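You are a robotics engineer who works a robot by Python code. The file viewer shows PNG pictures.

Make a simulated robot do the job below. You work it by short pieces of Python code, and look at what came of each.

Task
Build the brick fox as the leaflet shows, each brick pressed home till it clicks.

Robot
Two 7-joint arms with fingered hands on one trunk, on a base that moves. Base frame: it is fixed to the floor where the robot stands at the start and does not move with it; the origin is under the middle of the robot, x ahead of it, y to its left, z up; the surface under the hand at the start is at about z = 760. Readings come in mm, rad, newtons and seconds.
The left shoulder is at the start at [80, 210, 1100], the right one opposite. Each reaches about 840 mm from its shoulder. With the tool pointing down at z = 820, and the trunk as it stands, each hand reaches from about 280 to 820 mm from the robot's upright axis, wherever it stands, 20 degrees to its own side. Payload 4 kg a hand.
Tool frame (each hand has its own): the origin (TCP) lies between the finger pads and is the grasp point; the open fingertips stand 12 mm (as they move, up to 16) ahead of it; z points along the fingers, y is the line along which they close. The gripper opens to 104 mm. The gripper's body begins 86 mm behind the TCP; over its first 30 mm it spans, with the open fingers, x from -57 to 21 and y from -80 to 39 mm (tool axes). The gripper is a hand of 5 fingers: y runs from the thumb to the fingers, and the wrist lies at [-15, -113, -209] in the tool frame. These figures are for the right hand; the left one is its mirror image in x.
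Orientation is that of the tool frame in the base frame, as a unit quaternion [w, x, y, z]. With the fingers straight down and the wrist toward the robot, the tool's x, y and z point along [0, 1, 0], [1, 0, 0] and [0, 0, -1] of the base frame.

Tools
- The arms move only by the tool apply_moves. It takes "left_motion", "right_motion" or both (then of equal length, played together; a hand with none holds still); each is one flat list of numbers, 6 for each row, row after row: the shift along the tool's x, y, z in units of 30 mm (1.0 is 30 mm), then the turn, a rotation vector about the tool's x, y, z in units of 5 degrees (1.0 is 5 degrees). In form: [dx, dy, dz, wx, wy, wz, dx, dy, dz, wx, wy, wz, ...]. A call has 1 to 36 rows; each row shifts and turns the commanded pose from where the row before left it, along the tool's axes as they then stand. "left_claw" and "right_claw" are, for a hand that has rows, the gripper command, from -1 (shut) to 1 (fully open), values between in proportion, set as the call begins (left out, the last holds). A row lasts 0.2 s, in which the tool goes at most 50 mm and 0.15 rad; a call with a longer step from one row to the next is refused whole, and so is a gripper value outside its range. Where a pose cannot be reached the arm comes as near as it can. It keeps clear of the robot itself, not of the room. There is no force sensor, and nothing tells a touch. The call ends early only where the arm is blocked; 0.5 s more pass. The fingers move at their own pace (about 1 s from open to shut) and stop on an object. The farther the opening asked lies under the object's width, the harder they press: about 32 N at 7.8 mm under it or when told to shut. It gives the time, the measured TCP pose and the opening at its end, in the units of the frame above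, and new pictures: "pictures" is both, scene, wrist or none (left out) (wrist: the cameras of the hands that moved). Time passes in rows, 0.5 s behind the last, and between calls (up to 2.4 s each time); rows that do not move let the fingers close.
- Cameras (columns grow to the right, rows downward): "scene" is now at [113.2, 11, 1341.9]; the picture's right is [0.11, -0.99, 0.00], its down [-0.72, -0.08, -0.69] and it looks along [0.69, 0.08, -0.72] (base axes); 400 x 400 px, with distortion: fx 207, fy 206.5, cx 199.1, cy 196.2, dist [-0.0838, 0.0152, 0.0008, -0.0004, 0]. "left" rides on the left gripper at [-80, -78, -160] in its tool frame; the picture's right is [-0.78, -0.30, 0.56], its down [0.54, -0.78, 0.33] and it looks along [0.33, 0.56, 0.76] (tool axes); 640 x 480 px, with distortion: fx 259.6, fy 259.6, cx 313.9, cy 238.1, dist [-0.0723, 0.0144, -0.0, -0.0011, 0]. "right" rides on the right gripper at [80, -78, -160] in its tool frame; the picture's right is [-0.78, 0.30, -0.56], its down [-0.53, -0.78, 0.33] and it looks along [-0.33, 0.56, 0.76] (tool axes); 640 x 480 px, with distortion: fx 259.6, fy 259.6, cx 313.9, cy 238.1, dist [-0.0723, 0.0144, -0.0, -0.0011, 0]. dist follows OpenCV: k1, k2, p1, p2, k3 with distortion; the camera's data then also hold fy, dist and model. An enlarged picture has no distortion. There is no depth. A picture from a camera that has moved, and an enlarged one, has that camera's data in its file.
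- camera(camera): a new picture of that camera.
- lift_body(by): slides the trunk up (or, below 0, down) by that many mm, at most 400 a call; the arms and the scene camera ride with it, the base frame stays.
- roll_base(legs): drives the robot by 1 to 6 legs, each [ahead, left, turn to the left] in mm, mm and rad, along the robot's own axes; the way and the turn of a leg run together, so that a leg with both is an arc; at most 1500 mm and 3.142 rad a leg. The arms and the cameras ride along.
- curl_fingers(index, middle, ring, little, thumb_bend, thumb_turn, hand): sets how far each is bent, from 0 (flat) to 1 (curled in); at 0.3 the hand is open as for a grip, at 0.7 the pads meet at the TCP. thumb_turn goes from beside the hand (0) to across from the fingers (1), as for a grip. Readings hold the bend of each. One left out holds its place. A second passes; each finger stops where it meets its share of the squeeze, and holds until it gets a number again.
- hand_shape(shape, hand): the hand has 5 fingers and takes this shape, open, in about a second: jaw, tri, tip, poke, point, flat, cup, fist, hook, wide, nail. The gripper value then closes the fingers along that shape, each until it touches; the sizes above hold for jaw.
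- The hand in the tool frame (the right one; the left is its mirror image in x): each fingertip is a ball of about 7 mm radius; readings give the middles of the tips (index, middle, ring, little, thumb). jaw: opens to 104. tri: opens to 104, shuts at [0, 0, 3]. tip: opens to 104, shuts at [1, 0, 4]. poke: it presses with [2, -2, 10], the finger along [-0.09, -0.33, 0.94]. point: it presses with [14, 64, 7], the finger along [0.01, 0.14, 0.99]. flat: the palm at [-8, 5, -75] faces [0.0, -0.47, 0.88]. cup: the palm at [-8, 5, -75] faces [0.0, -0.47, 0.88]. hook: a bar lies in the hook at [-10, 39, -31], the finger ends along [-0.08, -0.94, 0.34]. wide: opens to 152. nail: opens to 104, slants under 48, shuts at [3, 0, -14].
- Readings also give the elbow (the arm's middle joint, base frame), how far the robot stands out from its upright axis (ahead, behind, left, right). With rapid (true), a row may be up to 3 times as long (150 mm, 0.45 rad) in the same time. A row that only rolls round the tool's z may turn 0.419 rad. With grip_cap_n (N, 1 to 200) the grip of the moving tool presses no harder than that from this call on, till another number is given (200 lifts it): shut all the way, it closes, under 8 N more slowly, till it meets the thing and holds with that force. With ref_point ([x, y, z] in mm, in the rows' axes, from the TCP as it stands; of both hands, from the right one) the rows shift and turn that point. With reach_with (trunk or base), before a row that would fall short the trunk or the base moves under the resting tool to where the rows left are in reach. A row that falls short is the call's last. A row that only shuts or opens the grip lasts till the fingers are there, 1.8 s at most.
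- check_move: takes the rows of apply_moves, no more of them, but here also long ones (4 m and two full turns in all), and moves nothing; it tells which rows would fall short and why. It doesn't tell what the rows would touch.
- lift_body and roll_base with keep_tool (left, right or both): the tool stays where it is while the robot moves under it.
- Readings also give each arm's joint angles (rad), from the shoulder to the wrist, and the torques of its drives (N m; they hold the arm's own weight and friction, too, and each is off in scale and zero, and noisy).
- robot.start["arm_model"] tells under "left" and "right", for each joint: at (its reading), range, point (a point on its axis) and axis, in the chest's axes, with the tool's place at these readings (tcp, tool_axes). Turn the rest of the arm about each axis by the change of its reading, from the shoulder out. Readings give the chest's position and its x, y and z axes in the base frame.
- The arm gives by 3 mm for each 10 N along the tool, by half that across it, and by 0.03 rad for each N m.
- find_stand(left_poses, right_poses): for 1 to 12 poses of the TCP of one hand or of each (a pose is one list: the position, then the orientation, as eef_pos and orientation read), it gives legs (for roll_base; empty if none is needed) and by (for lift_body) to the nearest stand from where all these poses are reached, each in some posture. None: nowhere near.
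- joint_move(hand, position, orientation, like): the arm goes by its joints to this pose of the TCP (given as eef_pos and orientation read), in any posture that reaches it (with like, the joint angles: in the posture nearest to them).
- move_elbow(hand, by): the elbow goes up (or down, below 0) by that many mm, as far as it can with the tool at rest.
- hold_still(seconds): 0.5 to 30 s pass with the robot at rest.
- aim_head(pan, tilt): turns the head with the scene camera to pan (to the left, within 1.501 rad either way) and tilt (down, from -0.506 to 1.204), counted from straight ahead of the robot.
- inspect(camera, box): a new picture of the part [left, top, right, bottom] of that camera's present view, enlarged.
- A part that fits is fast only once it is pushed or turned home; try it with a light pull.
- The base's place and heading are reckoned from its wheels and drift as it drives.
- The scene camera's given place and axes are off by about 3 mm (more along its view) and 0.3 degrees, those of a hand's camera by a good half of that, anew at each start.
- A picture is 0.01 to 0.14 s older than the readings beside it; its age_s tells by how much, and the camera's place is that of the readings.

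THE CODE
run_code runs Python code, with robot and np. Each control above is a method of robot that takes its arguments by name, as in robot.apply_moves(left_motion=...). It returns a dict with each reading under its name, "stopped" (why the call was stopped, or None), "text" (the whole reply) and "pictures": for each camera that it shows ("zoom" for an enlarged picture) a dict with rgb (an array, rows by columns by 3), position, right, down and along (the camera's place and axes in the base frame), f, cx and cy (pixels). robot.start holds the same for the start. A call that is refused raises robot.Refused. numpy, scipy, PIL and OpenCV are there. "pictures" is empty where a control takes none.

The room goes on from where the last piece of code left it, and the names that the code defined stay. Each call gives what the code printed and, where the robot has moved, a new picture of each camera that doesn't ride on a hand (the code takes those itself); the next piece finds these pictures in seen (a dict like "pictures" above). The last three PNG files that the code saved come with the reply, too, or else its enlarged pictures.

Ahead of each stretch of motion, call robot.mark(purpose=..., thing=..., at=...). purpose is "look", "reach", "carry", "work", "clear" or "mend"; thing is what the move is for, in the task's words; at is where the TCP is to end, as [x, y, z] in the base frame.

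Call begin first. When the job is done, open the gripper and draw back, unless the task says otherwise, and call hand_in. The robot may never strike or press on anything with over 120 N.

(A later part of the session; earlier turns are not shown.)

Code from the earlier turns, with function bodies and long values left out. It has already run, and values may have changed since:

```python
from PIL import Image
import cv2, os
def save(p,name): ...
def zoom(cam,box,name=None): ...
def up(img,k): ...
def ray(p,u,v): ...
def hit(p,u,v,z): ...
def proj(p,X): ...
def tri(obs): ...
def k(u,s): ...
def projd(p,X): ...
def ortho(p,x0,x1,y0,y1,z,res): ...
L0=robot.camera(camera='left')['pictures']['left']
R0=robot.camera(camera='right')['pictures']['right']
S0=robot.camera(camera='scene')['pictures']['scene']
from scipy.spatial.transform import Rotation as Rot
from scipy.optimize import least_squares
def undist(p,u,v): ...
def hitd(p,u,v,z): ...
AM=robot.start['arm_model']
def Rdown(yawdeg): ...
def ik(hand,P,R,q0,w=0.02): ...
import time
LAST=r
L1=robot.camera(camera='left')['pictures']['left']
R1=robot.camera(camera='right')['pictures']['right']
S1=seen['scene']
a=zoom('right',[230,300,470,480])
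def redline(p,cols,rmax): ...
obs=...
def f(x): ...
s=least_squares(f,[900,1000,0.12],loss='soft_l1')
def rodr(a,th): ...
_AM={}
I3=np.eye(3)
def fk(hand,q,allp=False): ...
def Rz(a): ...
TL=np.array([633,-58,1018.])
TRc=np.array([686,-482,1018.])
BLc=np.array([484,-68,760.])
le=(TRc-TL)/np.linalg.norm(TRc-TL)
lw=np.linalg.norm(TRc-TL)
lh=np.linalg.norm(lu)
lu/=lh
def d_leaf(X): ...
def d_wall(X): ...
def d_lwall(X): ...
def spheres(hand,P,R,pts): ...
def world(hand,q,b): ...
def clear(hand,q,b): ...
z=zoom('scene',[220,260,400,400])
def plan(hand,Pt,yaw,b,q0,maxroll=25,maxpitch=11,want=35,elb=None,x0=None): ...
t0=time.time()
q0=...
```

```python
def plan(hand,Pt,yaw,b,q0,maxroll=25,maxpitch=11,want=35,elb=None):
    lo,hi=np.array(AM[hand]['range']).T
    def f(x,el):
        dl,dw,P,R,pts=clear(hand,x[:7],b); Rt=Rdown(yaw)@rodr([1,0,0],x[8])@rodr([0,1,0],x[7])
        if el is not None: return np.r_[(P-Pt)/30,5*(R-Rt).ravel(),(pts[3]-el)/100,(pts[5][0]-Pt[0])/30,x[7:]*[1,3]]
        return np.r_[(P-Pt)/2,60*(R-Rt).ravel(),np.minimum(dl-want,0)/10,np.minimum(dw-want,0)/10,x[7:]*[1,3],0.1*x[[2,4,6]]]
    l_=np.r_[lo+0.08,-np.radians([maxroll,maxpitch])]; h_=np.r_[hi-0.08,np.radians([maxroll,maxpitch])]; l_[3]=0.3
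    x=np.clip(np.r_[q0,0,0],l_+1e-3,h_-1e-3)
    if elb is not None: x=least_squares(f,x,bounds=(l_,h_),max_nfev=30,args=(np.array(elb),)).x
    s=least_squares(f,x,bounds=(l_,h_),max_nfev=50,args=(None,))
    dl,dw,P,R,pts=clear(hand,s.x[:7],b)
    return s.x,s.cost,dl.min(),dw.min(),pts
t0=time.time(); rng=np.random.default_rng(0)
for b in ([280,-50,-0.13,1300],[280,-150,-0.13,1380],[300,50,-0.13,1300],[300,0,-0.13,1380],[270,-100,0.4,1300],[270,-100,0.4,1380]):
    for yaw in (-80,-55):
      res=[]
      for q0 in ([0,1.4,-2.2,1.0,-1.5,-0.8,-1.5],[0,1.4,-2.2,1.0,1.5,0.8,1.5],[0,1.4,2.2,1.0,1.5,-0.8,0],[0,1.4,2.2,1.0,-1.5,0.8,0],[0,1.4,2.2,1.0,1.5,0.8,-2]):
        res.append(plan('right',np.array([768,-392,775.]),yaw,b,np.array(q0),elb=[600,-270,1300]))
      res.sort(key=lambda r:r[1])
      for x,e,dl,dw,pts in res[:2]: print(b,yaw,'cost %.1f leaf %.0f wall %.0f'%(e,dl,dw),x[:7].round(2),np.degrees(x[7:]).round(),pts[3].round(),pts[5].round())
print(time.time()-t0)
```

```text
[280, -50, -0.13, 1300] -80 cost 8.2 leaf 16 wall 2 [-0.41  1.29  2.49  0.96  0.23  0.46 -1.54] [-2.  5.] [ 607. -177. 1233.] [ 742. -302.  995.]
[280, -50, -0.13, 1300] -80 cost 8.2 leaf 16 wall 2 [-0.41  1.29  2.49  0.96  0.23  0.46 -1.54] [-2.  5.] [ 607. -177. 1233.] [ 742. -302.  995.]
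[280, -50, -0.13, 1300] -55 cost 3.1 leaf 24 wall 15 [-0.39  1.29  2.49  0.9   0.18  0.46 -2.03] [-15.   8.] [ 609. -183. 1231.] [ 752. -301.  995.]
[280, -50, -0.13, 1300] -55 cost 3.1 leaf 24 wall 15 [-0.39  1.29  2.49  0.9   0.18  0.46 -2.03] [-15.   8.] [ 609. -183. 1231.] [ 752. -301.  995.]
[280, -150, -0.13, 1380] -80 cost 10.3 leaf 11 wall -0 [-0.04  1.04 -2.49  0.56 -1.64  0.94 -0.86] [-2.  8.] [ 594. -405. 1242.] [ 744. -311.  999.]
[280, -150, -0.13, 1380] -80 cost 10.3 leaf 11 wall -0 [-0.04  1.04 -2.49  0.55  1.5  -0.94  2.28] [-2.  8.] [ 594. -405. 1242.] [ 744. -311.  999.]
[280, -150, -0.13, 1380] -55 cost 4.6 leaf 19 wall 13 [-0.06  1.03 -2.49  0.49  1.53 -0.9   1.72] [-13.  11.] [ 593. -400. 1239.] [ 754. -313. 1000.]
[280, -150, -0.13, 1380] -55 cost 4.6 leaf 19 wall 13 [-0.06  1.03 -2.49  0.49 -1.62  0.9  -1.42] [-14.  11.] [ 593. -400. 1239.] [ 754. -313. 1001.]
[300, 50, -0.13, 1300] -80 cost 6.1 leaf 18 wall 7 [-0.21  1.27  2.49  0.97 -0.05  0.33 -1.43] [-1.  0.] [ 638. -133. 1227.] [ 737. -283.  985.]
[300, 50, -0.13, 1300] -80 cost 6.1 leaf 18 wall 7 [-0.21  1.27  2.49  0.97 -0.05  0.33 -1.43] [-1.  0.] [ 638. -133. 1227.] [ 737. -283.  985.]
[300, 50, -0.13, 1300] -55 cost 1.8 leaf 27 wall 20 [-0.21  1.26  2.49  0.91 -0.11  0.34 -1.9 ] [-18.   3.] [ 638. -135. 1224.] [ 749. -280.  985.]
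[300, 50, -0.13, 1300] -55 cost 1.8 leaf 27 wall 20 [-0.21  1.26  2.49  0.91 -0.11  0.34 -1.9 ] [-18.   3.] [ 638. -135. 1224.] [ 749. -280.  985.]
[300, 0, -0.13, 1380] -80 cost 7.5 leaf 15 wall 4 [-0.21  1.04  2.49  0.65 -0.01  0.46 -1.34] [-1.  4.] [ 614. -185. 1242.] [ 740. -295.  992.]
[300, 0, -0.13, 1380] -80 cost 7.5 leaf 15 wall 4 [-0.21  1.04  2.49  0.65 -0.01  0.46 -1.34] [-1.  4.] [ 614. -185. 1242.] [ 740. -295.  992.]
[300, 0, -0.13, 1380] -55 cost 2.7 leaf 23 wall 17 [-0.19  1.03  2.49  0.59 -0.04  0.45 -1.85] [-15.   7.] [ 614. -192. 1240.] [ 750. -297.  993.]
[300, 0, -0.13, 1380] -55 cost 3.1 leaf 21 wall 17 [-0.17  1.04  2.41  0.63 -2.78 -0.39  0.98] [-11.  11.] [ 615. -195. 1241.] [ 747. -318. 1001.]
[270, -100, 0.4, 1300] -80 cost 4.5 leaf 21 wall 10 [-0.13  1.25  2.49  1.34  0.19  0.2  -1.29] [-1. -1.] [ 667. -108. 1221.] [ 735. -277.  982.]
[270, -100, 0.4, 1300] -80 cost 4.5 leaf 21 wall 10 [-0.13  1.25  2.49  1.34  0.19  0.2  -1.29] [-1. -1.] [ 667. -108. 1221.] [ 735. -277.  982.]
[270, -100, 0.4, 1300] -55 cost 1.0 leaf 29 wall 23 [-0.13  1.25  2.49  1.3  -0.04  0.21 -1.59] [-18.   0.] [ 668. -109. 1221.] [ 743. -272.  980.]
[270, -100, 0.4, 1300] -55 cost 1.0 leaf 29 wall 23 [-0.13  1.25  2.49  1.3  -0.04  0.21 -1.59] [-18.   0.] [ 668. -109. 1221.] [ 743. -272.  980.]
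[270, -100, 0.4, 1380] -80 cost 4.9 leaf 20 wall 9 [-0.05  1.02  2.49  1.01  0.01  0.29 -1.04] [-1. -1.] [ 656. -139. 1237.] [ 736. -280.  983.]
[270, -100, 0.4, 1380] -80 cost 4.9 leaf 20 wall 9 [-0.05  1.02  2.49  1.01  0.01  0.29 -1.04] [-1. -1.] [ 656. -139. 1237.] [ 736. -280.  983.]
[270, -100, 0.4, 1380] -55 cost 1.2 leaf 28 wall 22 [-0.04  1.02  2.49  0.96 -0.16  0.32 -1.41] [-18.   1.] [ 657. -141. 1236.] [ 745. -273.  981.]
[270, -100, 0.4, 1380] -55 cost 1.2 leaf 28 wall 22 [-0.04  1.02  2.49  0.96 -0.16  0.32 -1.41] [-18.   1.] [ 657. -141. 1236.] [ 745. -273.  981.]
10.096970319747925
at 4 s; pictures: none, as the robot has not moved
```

```python
from scipy.spatial.transform import Slerp
from scipy.interpolate import PchipInterpolator
def q2R(q): return Rot.from_quat([q[1],q[2],q[3],q[0]]).as_matrix()
def R2q(R): x,y,z,w=Rot.from_matrix(R).as_quat(); return [float(w),float(x),float(y),float(z)]
def pose(hand,r=None):
    r=r or LAST; return np.array(r[hand+'_eef_pos'],float),q2R(r[hand+'_orientation'])
CMD={h_:pose(h_) for h_ in ('left','right')}
def yawof(R): return np.degrees(np.arctan2(R[1,1],R[0,1]))
def interp(start,wps,vmax=45,wmax=0.14,n=None,ease=True):
    Ps=np.array([start[0]]+[w[0] for w in wps],float); Rs=Rot.from_matrix([start[1]]+[w[1] for w in wps])
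    seg=np.maximum(np.linalg.norm(np.diff(Ps,axis=0),axis=1)/vmax,(Rs[:-1].inv()*Rs[1:]).magnitude()/wmax)+1e-6
    s=np.r_[0,np.cumsum(seg)]; fP=PchipInterpolator(s,Ps) if len(s)>2 else (lambda t:Ps[0]+np.outer(t/s[-1],Ps[1]-Ps[0])); fR=Slerp(s,Rs)
    N=n or max(1,int(np.ceil(s[-1]+(1.0 if ease and s[-1]>1 else 0))))
    while True:
        w=np.ones(N)
        if ease and N>=3: w[0]=0.55; w[-1]=0.4
        if ease and N>=7: w[1]=0.9; w[-2]=0.8
        t=np.clip(np.cumsum(w)/w.sum()*s[-1],0,s[-1]); P=fP(t); R=fR(t)
        dP=np.linalg.norm(np.diff(np.vstack([Ps[0],P]),axis=0),axis=1); RR=Rot.concatenate([Rs[0],R]); dR=(RR[:-1].inv()*RR[1:]).magnitude()
        if dP.max()<=min(49,vmax*1.15) and dR.max()<=min(0.148,wmax*1.15): break
        N+=1
    return list(zip(P,R.as_matrix()))
def torows(start,poses):
    P,R=start; out=[]
    for P2,R2 in poses:
        out+=list(R.T@(P2-P)/30)+list(np.degrees(Rot.from_matrix(R.T@R2).as_rotvec())/5); P,R=P2,R2
    return [float(v) for v in out]
def chk(hand,wps,start=None):
    ps=interp(CMD[hand],wps,vmax=48,wmax=0.147,ease=False) if start is None else None
    rows=torows(CMD[hand],ps if len(ps)<=36 else wps)
    return robot.check_move(**{hand+'_motion':rows})['text']
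def show(hand,r=None):
    r=r or LAST; P,R=pose(hand,r); C,CR=CMD[hand]
    print(hand,'t',r['t'],'P',P.round(1),'yaw %.1f'%yawof(R),'P-cmd',(P-C).round(1),'rot err',np.degrees(Rot.from_matrix(R@CR.T).as_rotvec()).round(2),'gap',r[hand+'_finger_gap'],'stopped',r['stopped'],'\n   q',r[hand+'_joint angles'],'elbow',r[hand+'_elbow'],'chest z',r['chest position'][2])
def play(plans,claws={},cap=None,quiet=False):
    global LAST
    N=max(len(v) for v in plans.values()); kw={}
    assert N<=36,N
    for hd,ps in plans.items():
        ps=ps+[ps[-1]]*(N-len(ps)); kw[hd+'_motion']=torows(CMD[hd],ps)
        if claws.get(hd) is not None: kw[hd+'_claw']=float(claws[hd])
    if cap is not None: kw['grip_cap_n']=cap
    r=robot.apply_moves(**kw); LAST=r
    for hd,ps in plans.items():
        CMD[hd]=(np.array(ps[-1][0]),ps[-1][1])
        if not quiet or r['stopped']: show(hd)
    if r['stopped']: print(r['text'][:600]); raise RuntimeError('stopped: %s'%r['stopped'])
    return r
def go(hand,wps,claw=None,cap=None,quiet=False,**kw): return play({hand:interp(CMD[hand],wps,**kw)},{hand:claw},cap,quiet)
print(chk('right',[(np.array([700,-10,1090.]),Rdown(-80))]))
print(chk('right',[(np.array([720,-20,1090.]),Rdown(-75)@rodr([1,0,0],-0.3))]))
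print((Rdown(0)@rodr([1,0,0],-0.3))[:,2])
print('left foot',hitd(S0,104,267,0),'post',hitd(S0,302,281,0))
```

```text
every row is in reach
right fingertips at the last pose, as now bent (base frame): [[716.0, -66.0, 1089.0], [699.0, -70.0, 1088.0], [682.0, -73.0, 1092.0], [667.0, -74.0, 1111.0], [689.0, 48.0, 1090.0]]
every row is in reach
right fingertips at the last pose, as now bent (base frame): [[740.0, -73.0, 1106.0], [724.0, -78.0, 1106.0], [707.0, -82.0, 1109.0], [691.0, -78.0, 1127.0], [705.0, 34.0, 1073.0]]
[ 0.29552021  0.         -0.95533649]
left foot [639.51039392 728.00291889   0.        ] post [ 692.24838883 -608.85755683    0.        ]
at 4 s; pictures: scene
```

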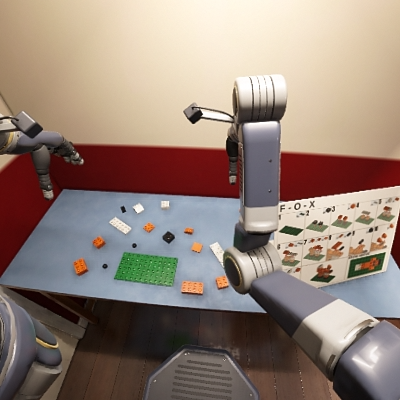

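```python
robot.mark(purpose='look',thing='bricks hidden behind the leaflet',at=[720,-10,1105])
go('right',[(np.array([720,-10,1105.]),Rdown(-78)@rodr([1,0,0],-0.25))])
R2=robot.camera(camera='right')['pictures']['right']; save(R2,'a.png')
Image.fromarray(ortho(R2,550,950,-600,100,770,0.6)).save('b.png')
```

```text
right t 6.9 P [ 719.4  -10.6 1107. ] yaw -77.8 P-cmd [-0.6 -0.6  2. ] rot err [-0.24 -0.    0.15] gap 103.8 stopped None 
   q [-0.747, 1.278, 0.283, 1.086, -1.419, -2.012, 0.951] elbow [464.4, 105.5, 1065.2] chest z 1169.3
at 7 s; pictures: scene, a.png, b.png
```

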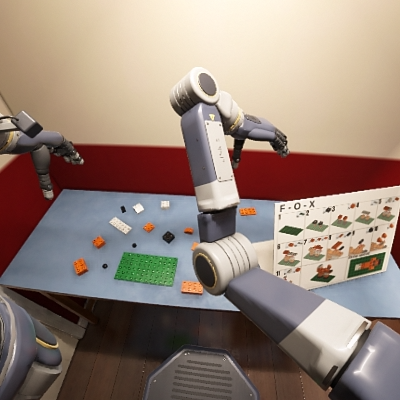

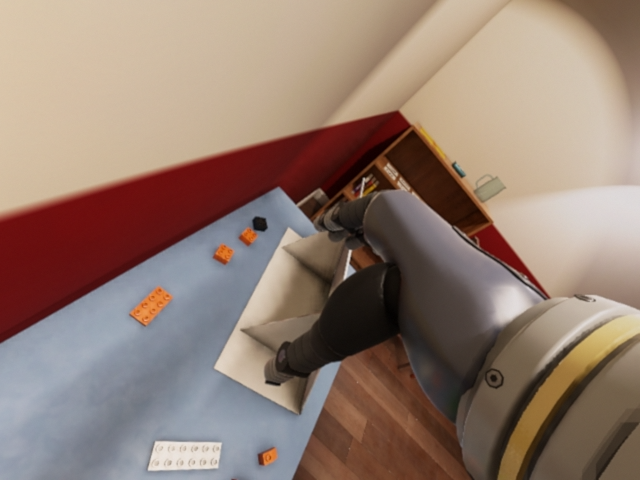

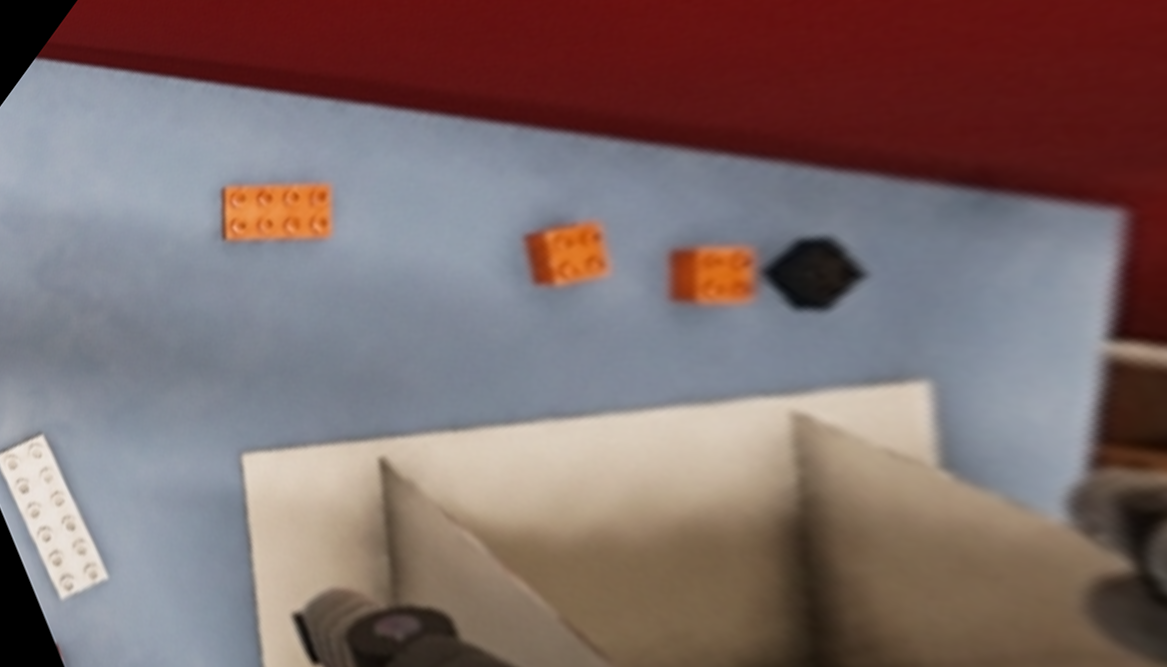

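```python
S2=seen['scene']
a=zoom('scene',[268,255,328,300]); b=zoom('scene',[335,240,395,290])
Image.fromarray(up(np.hstack([a['rgb'],b['rgb']]),1.75)).save('a.png')
zb=zoom('right',[195,195,300,275]); Image.fromarray(up(zb['rgb'],2)).save('b.png')
zl=zoom('right',[200,170,420,430]); Image.fromarray(up(zl['rgb'],2)).save('c.png')
```

```text
at 7 s; pictures: a.png, b.png, c.png
```

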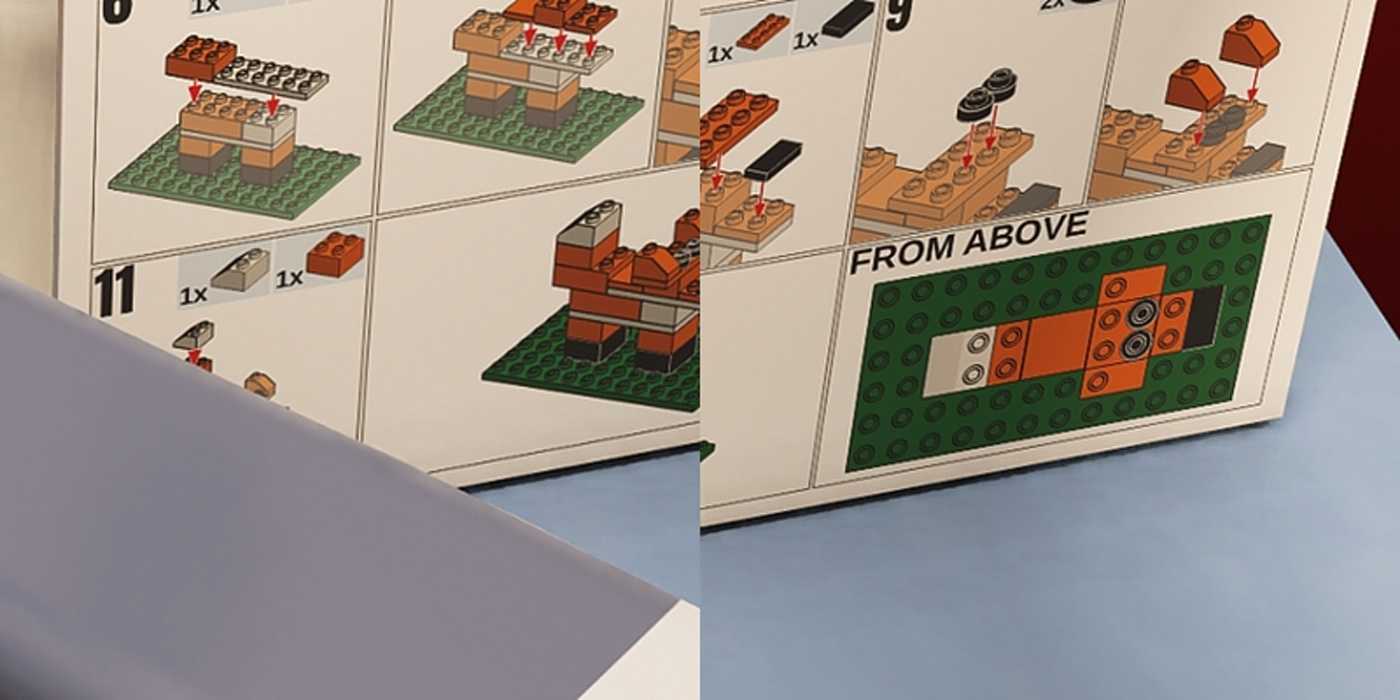

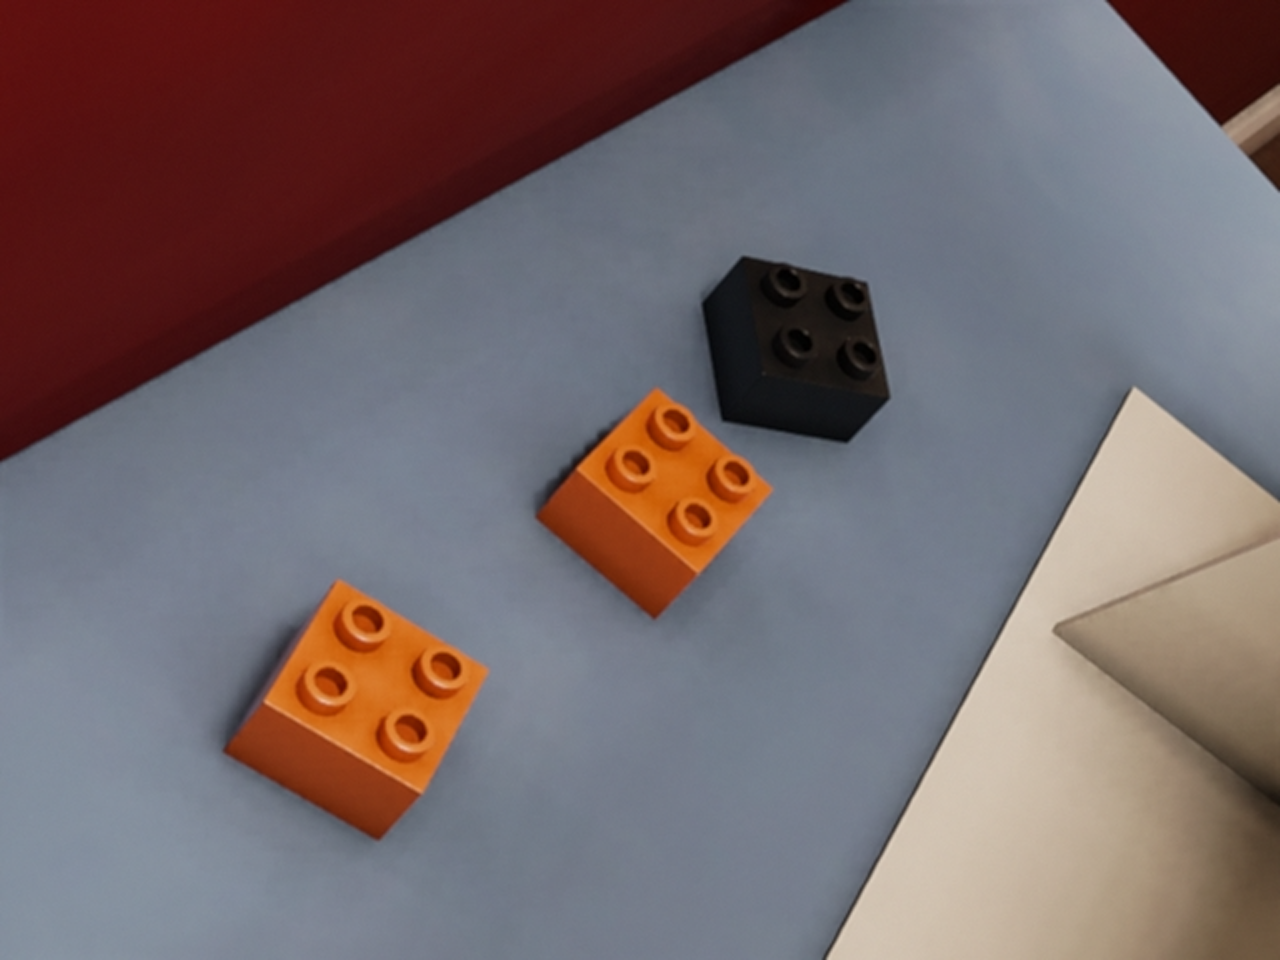

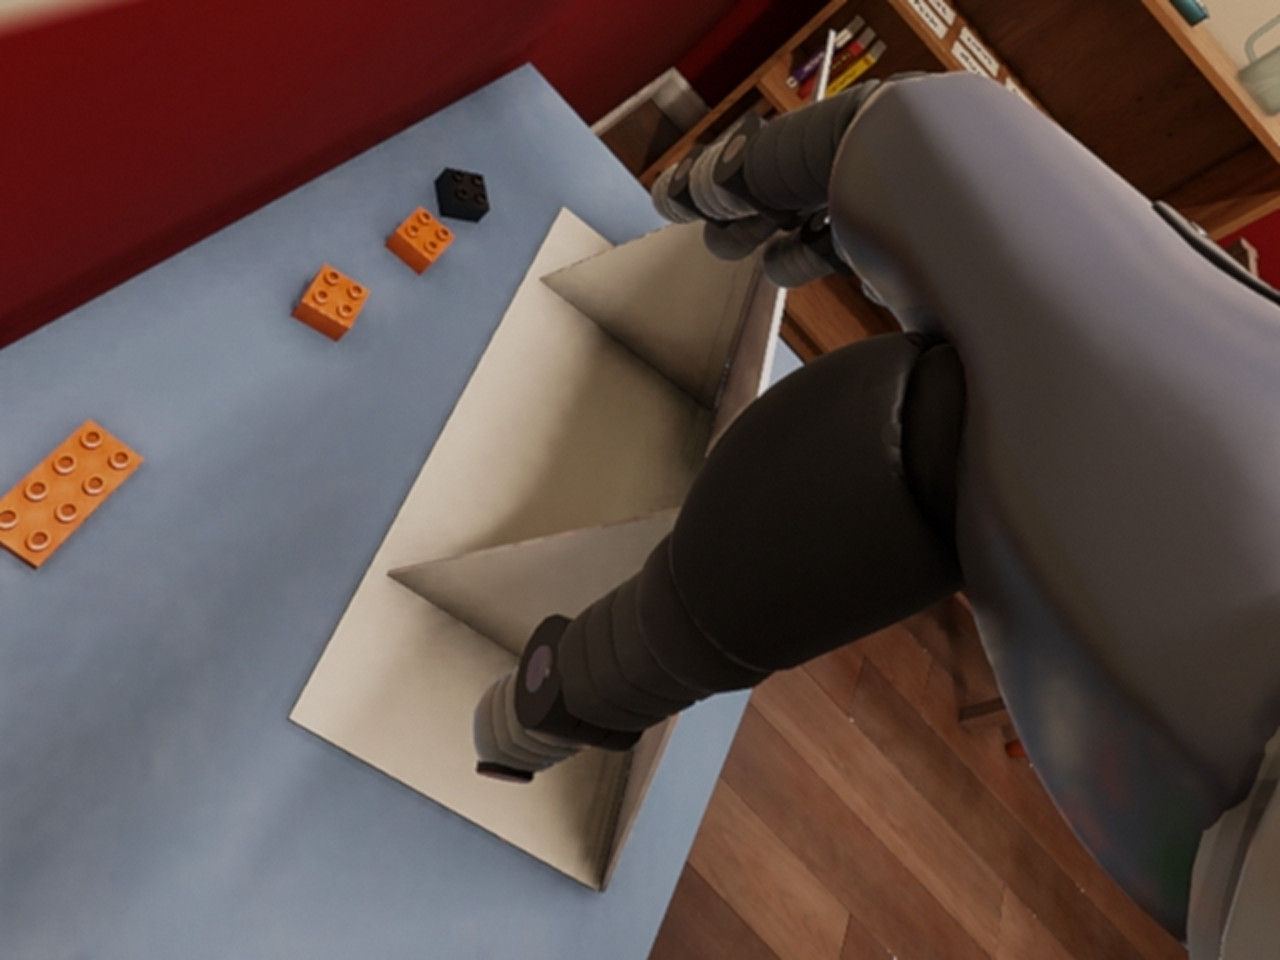

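```python
def redline2(p,cols):
    im=cv2.GaussianBlur(np.asarray(p['rgb']).astype(float),(0,0),1.0); out=[]
    g_=im[...,1]/(im[...,0]+1)
    for u in cols:
        c=g_[:,u]
        for v in range(8,len(c)-10):
            if c[v-8:v-4].min()>0.7 and c[v+5:v+9].max()<0.35 and im[v-8,u,0]>110 and im[v+8,u,0]>60:
                seg=im[v-8:v+14,u,1]**2.2; mid=(seg[0]+seg[-1])/2; j=np.argmax(seg<mid); out.append((u,v-8+j-1+(seg[j-1]-mid)/(seg[j-1]-seg[j]))); break
    return out
obs=[]
for p,cols in ((S1,list(range(90,170,10))+list(range(300,400,10))),(L1,range(270,450,10)),(R1,range(100,330,10)),(R2,range(10,310,10))):
    pts=redline2(p,cols); print(len(pts)); obs+=[ray(p,*undist(p,u,v)) for u,v in pts]
s=least_squares(f if False else (lambda x:[ (o-np.array([x[0],0,x[1]]))@np.cross(d,[x[2],1,0])/np.linalg.norm(np.cross(d,[x[2],1,0])) for o,d in obs]),[900,1000,0.12],loss='soft_l1'); print('wall',s.x,np.abs(s.fun).mean())
for u,v in [(0,350),(300,185),(528,62)]: print('table back',hit(zl,k(u,2),k(v,2),760).round())
zt=zoom('scene',[360,170,400,210]); Image.fromarray(up(zt['rgb'],2)).save('a.png')
zt2=zoom('scene',[260,185,300,225]); Image.fromarray(up(zt2['rgb'],2)).save('b.png')
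for X in (TL,TRc): print(proj(zl,X)*2, proj(zt,X)*2,proj(zt2,X)*2)
```

```text
18
18
22
30
wall [9.16368722e+02 1.00469625e+03 1.39962403e-01] 0.3902184974422082
table back [ 892. -103.  760.]
table back [ 865. -303.  760.]
table back [ 824. -588.  760.]
[[711.20757318 596.58009698]] [[-1540.25102335   656.59590978]] [[300.07628983 390.69198736]]
[[819.04309529  21.49683784]] [[830.70511394 299.49546971]] [[3021.91853605  -19.25699847]]
at 7 s; pictures: a.png, b.png
```

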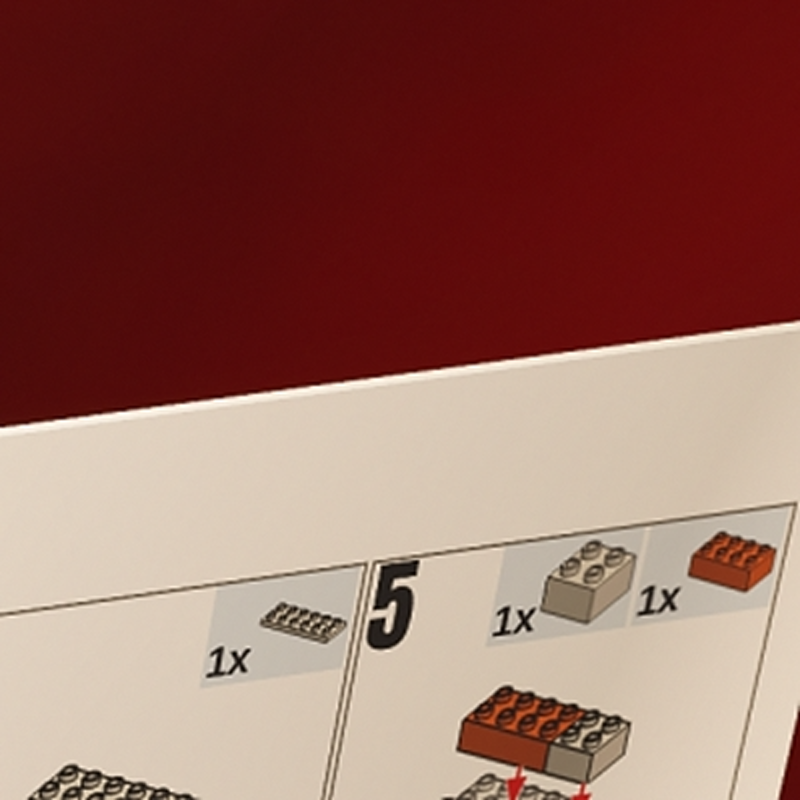

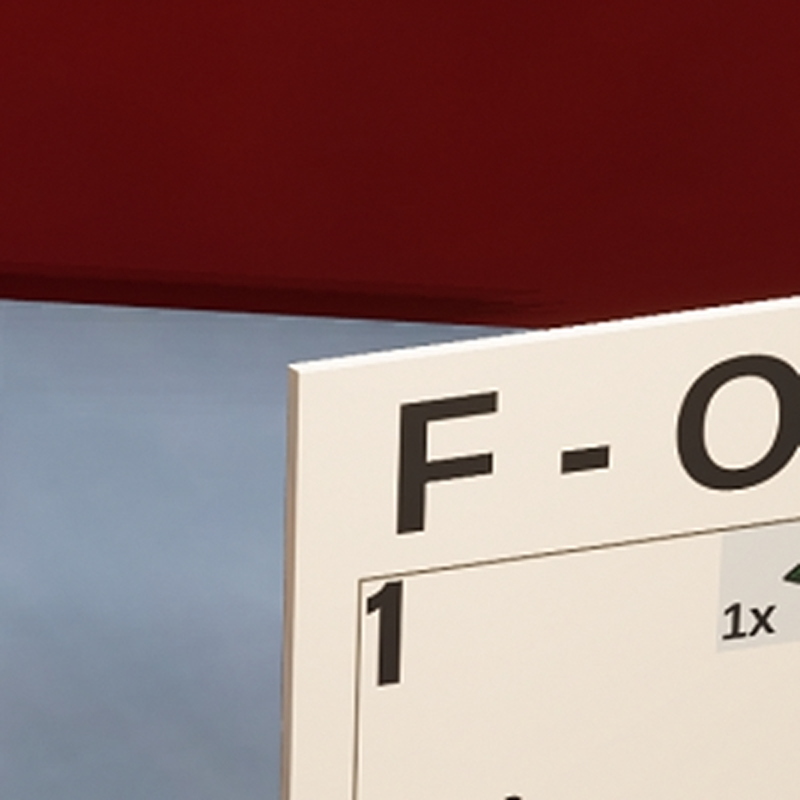

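```python
def d_wall(X): return (916+0.14*X[:,1]-X[:,0])/1.01
def basenow(r=None):
    r=r or LAST; c=r['chest position']; return [c[0],c[1],r['robot x, y, heading'][2],c[2]]
def overlay_spheres(z,hand,k_=2):
    P,R,pts=world(hand,LAST[hand+'_joint angles'],basenow()); X,r=spheres(hand,P,R,pts); im=up(z['rgb'],k_).copy()
    for x_,r_ in zip(X,r):
        dep=(x_-z['position'])@z['along']
        if dep>50:
            u=proj(z,x_)[0]*k_; cv2.circle(im,(int(u[0]),int(u[1])),int(z['f']*k_*r_/dep),(0,255,0),1); cv2.circle(im,(int(u[0]),int(u[1])),2,(255,0,0),-1)
    return im
a=zoom('scene',[160,60,300,200]); b=zoom('scene',[0,90,110,200]); c=zoom('scene',[150,60,400,400])
Image.fromarray(np.hstack([overlay_spheres(a,'right'),overlay_spheres(b,'left')])).save('a.png')
Image.fromarray(overlay_spheres(c,'right')).save('b.png')
Image.fromarray(up(S1['rgb'][65:205,170:310],6)).save('c.png')
```

```text
at 7 s; pictures: a.png, b.png, c.png
```

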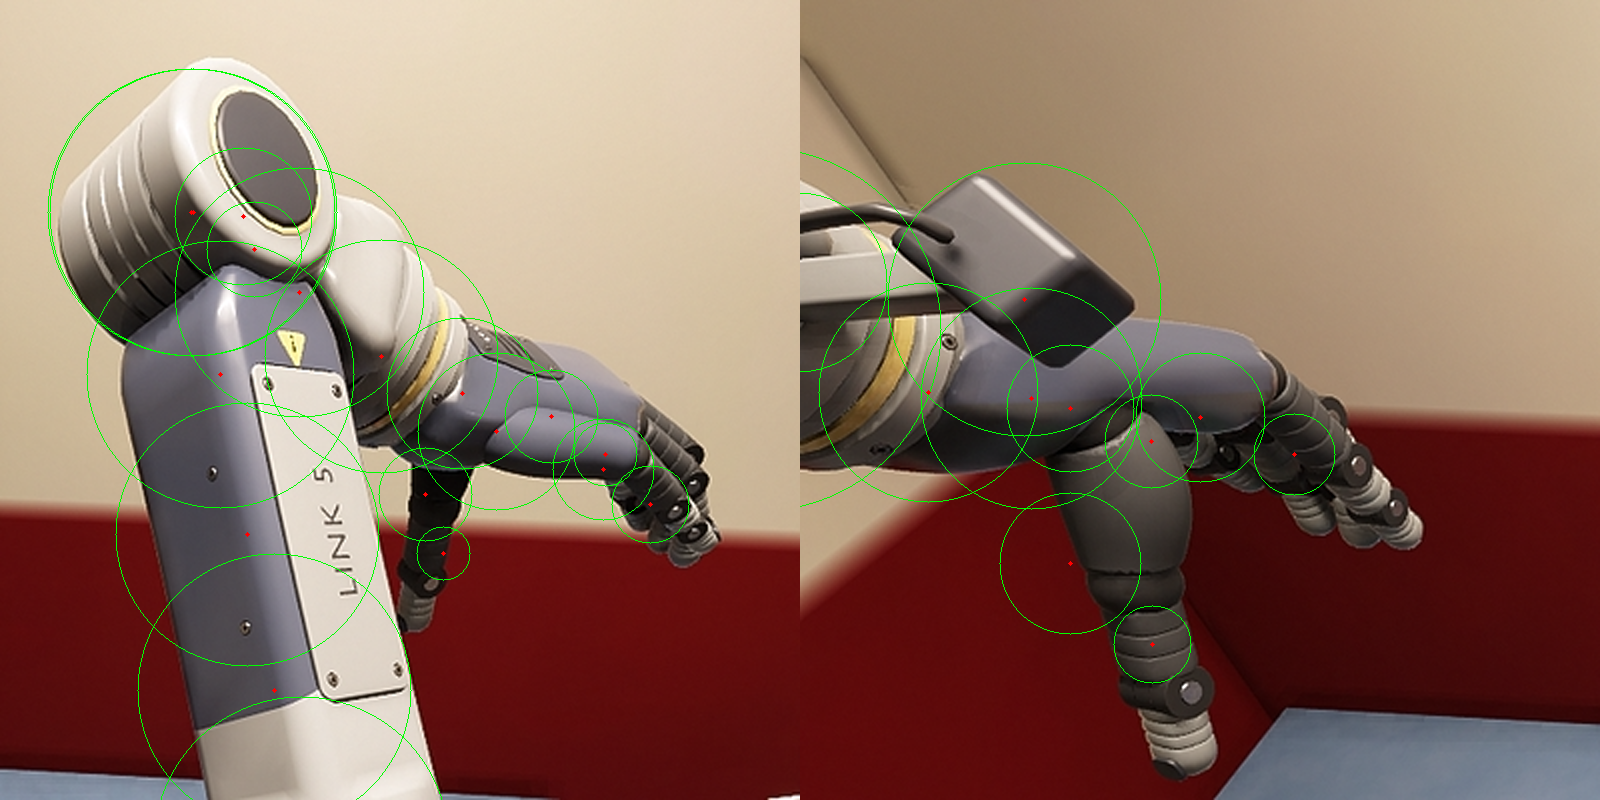

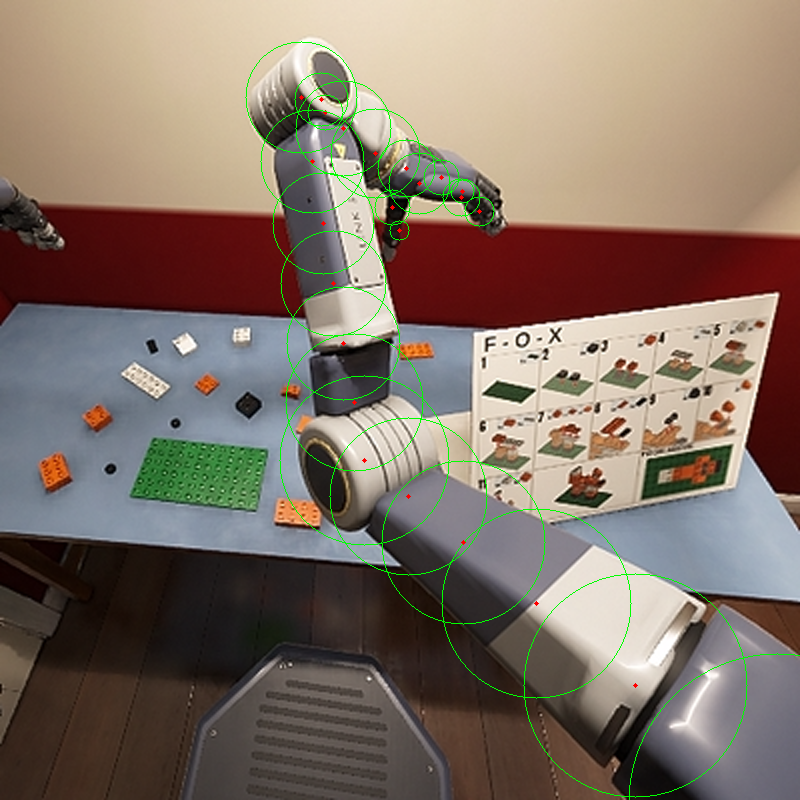

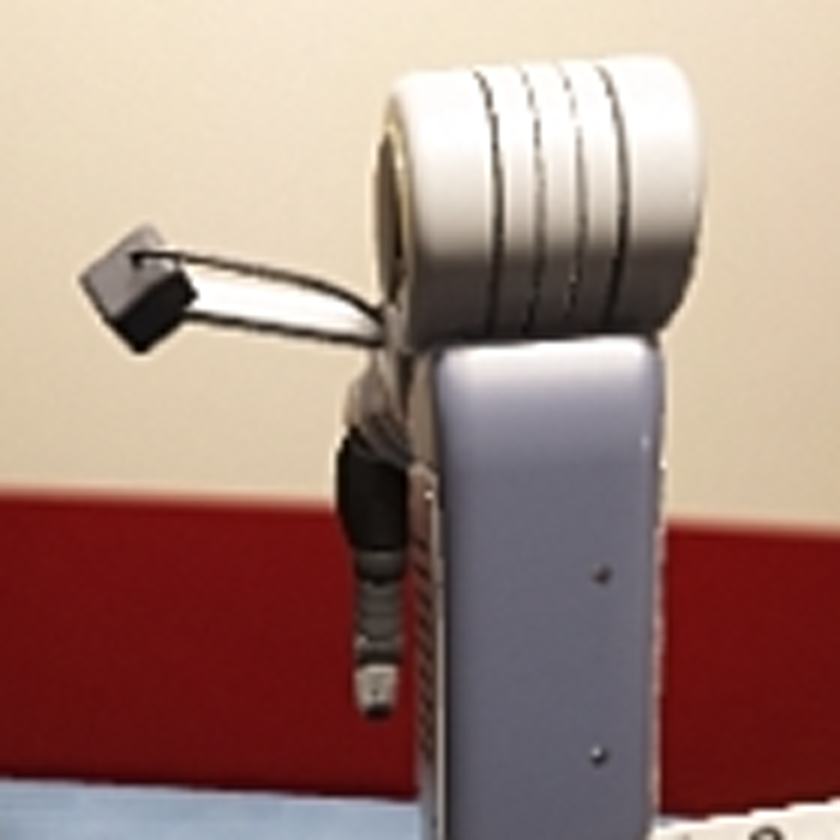

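```python
HS=np.array([[-15,-113,-209,49],[-15,-85,-172,40],[-15,-60,-138,40],[84,-85,-169,24],[40,-85,-170,15],[0,-20,-100,32],[-30,-20,-100,32],[5,20,-75,22],[-38,20,-75,22],[5,40,-40,16],[-40,35,-45,18],[0,-45,-60,22],[0,-40,-25,14]],float)
def spheres(hand,P,R,pts):
    sg=1 if hand=='right' else -1
    X=(HS[:,:3]*[sg,1,1])@R.T+P
    tt=np.linspace(0,1,7)[:,None]
    return np.vstack([X,pts[3]*(1-tt)+pts[5]*tt,pts[1]*(1-tt)+pts[3]*tt]),np.r_[HS[:,3],[70,54,46,44,42,42,45],[70,60,55,52,52,55,70]]
STR=[(np.array([648,-133,762.]),np.array([622,-136,985.])),(np.array([698,-385,762.]),np.array([660,-390,985.]))]
def d_seg(X,A,B):
    t=np.clip((X-A)@(B-A)/((B-A)@(B-A)),0,1); return np.linalg.norm(X-A-t[:,None]*(B-A),axis=1)
def d_leaf(X):
    D=X-TL; a_=np.clip(D@le,0,lw); b_=np.clip(D@lu,-lh,0); d=np.linalg.norm(D-a_[:,None]*le-b_[:,None]*lu,axis=1)-4
    for A,B in STR: d=np.minimum(d,d_seg(X,A,B)-3)
    return d
def Rtilt(yaw,roll=0,pitch=0): return Rdown(yaw)@rodr([1,0,0],np.radians(pitch))@rodr([0,1,0],np.radians(roll))
def plan(hand,Pt,yaw,b,q0,lim=(35,12,15),want=40,elb=None,wt=(0.5,3,2)):
    lo,hi=np.array(AM[hand]['range']).T
    def f(x,el):
        dl,dw,P,R,pts=clear(hand,x[:7],b); Rt=Rtilt(yaw+np.degrees(x[9]),*np.degrees(x[7:9]))
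        if el is not None: return np.r_[(P-Pt)/30,5*(R-Rt).ravel(),(pts[3]-el)/100,(pts[5][0]-Pt[0])/30,x[7:]*wt]
        return np.r_[(P-Pt)/2,60*(R-Rt).ravel(),np.minimum(dl-want,0)/10,np.minimum(dw-want,0)/10,x[7:]*wt,0.1*x[[2,4,6]]]
    l_=np.r_[lo+0.08,-np.radians(lim)]; h_=np.r_[hi-0.08,np.radians(lim)]; l_[3]=0.3
    x=np.clip(np.r_[q0,0,0,0],l_+1e-3,h_-1e-3)
    if elb is not None: x=least_squares(f,x,bounds=(l_,h_),max_nfev=25,args=(np.array(elb),)).x
    s=least_squares(f,x,bounds=(l_,h_),max_nfev=40,args=(None,))
    dl,dw,P,R,pts=clear(hand,s.x[:7],b)
    return s.x,s.cost,dl.min(),dw.min(),pts
HB={'C':([797,-241,772.],10),'D':([785,-328,772.],0),'K':([786,-390,772.],42)}
t0=time.time()
Q0=([0,1.2,2.2,1.0,0,0.4,-1.5],[0,1.2,-2.2,1.0,1.5,-0.8,1.5],[0,1.2,2.2,1.0,1.5,-0.8,0],[0,1.,2.2,1.0,1.5,0.8,-2],[0,1,0,1,0,-0.5,0])
b=[310,-70,0.4,1360]
for nm,(Pt,yw) in HB.items():
    for yaw in (yw-90,yw,yw+90):
      res=[plan('right',np.array(Pt),yaw,b,np.array(q0),elb=[650,Pt[1]+80,1300]) for q0 in Q0]
      res.sort(key=lambda r:r[1])
      for x,e,dl,dw,pts in res[:1]: print(nm,yaw,'cost %.1f leaf %.0f wall %.0f'%(e,dl,dw),x[:7].round(2),np.degrees(x[7:]).round(),pts[3].round(),pts[5].round())
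print(time.time()-t0)
```

```text
C -80 cost 0.2 leaf 39 wall 38 [ 0.58  1.01 -2.49  1.11  0.86 -1.27  2.89] [ 2. -6.  9.] [ 720. -293. 1215.] [ 731. -122.  968.]
C 10 cost 4.0 leaf 32 wall 23 [ 0.61  1.01 -2.49  1.14  0.61 -1.18  1.64] [-35.  10. -15.] [ 718. -301. 1213.] [ 725. -126.  969.]
C 100 cost 0.1 leaf 37 wall 39 [ 0.2   1.07  2.42  1.05  2.07  1.16 -0.01] [-12.   5.  -3.] [ 727. -169. 1230.] [ 780. -340.  988.]
D -90 cost 3.2 leaf 27 wall 21 [ 0.78  0.97 -2.49  1.07  0.77 -1.36  2.76] [ -3. -12.  15.] [ 696. -342. 1203.] [ 741. -179.  954.]
D 0 cost 6.7 leaf 28 wall 21 [-0.27  1.04  2.49  1.24  0.29 -0.06 -2.41] [-28.  12. -15.] [ 665.  -59. 1222.] [ 737. -227.  984.]
D 90 cost 1.2 leaf 29 wall 34 [ 0.69  1.04  2.46  0.77  1.67  1.28 -0.19] [-18.  -2.  15.] [ 724. -298. 1223.] [ 768. -457.  972.]
K -48 cost 4.0 leaf 29 wall 25 [-0.1   1.01  2.49  1.17 -0.82  0.15 -0.57] [-11.  -4. -10.] [ 688.  -98. 1215.] [ 739. -267.  971.]
K 42 cost 24.8 leaf 14 wall 3 [0.84 1.07 2.48 0.7  1.64 1.13 0.7 ] [ 8.  2. 15.] [ 714. -339. 1231.] [ 762. -501.  982.]
K 132 cost 1.8 leaf 32 wall 30 [ 0.74  1.11  2.47  0.8   1.5   1.14 -0.48] [-21.  12. -11.] [ 727. -315. 1240.] [ 769. -480.  992.]
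11.65982699394226
at 7 s; pictures: none, as the robot has not moved
```

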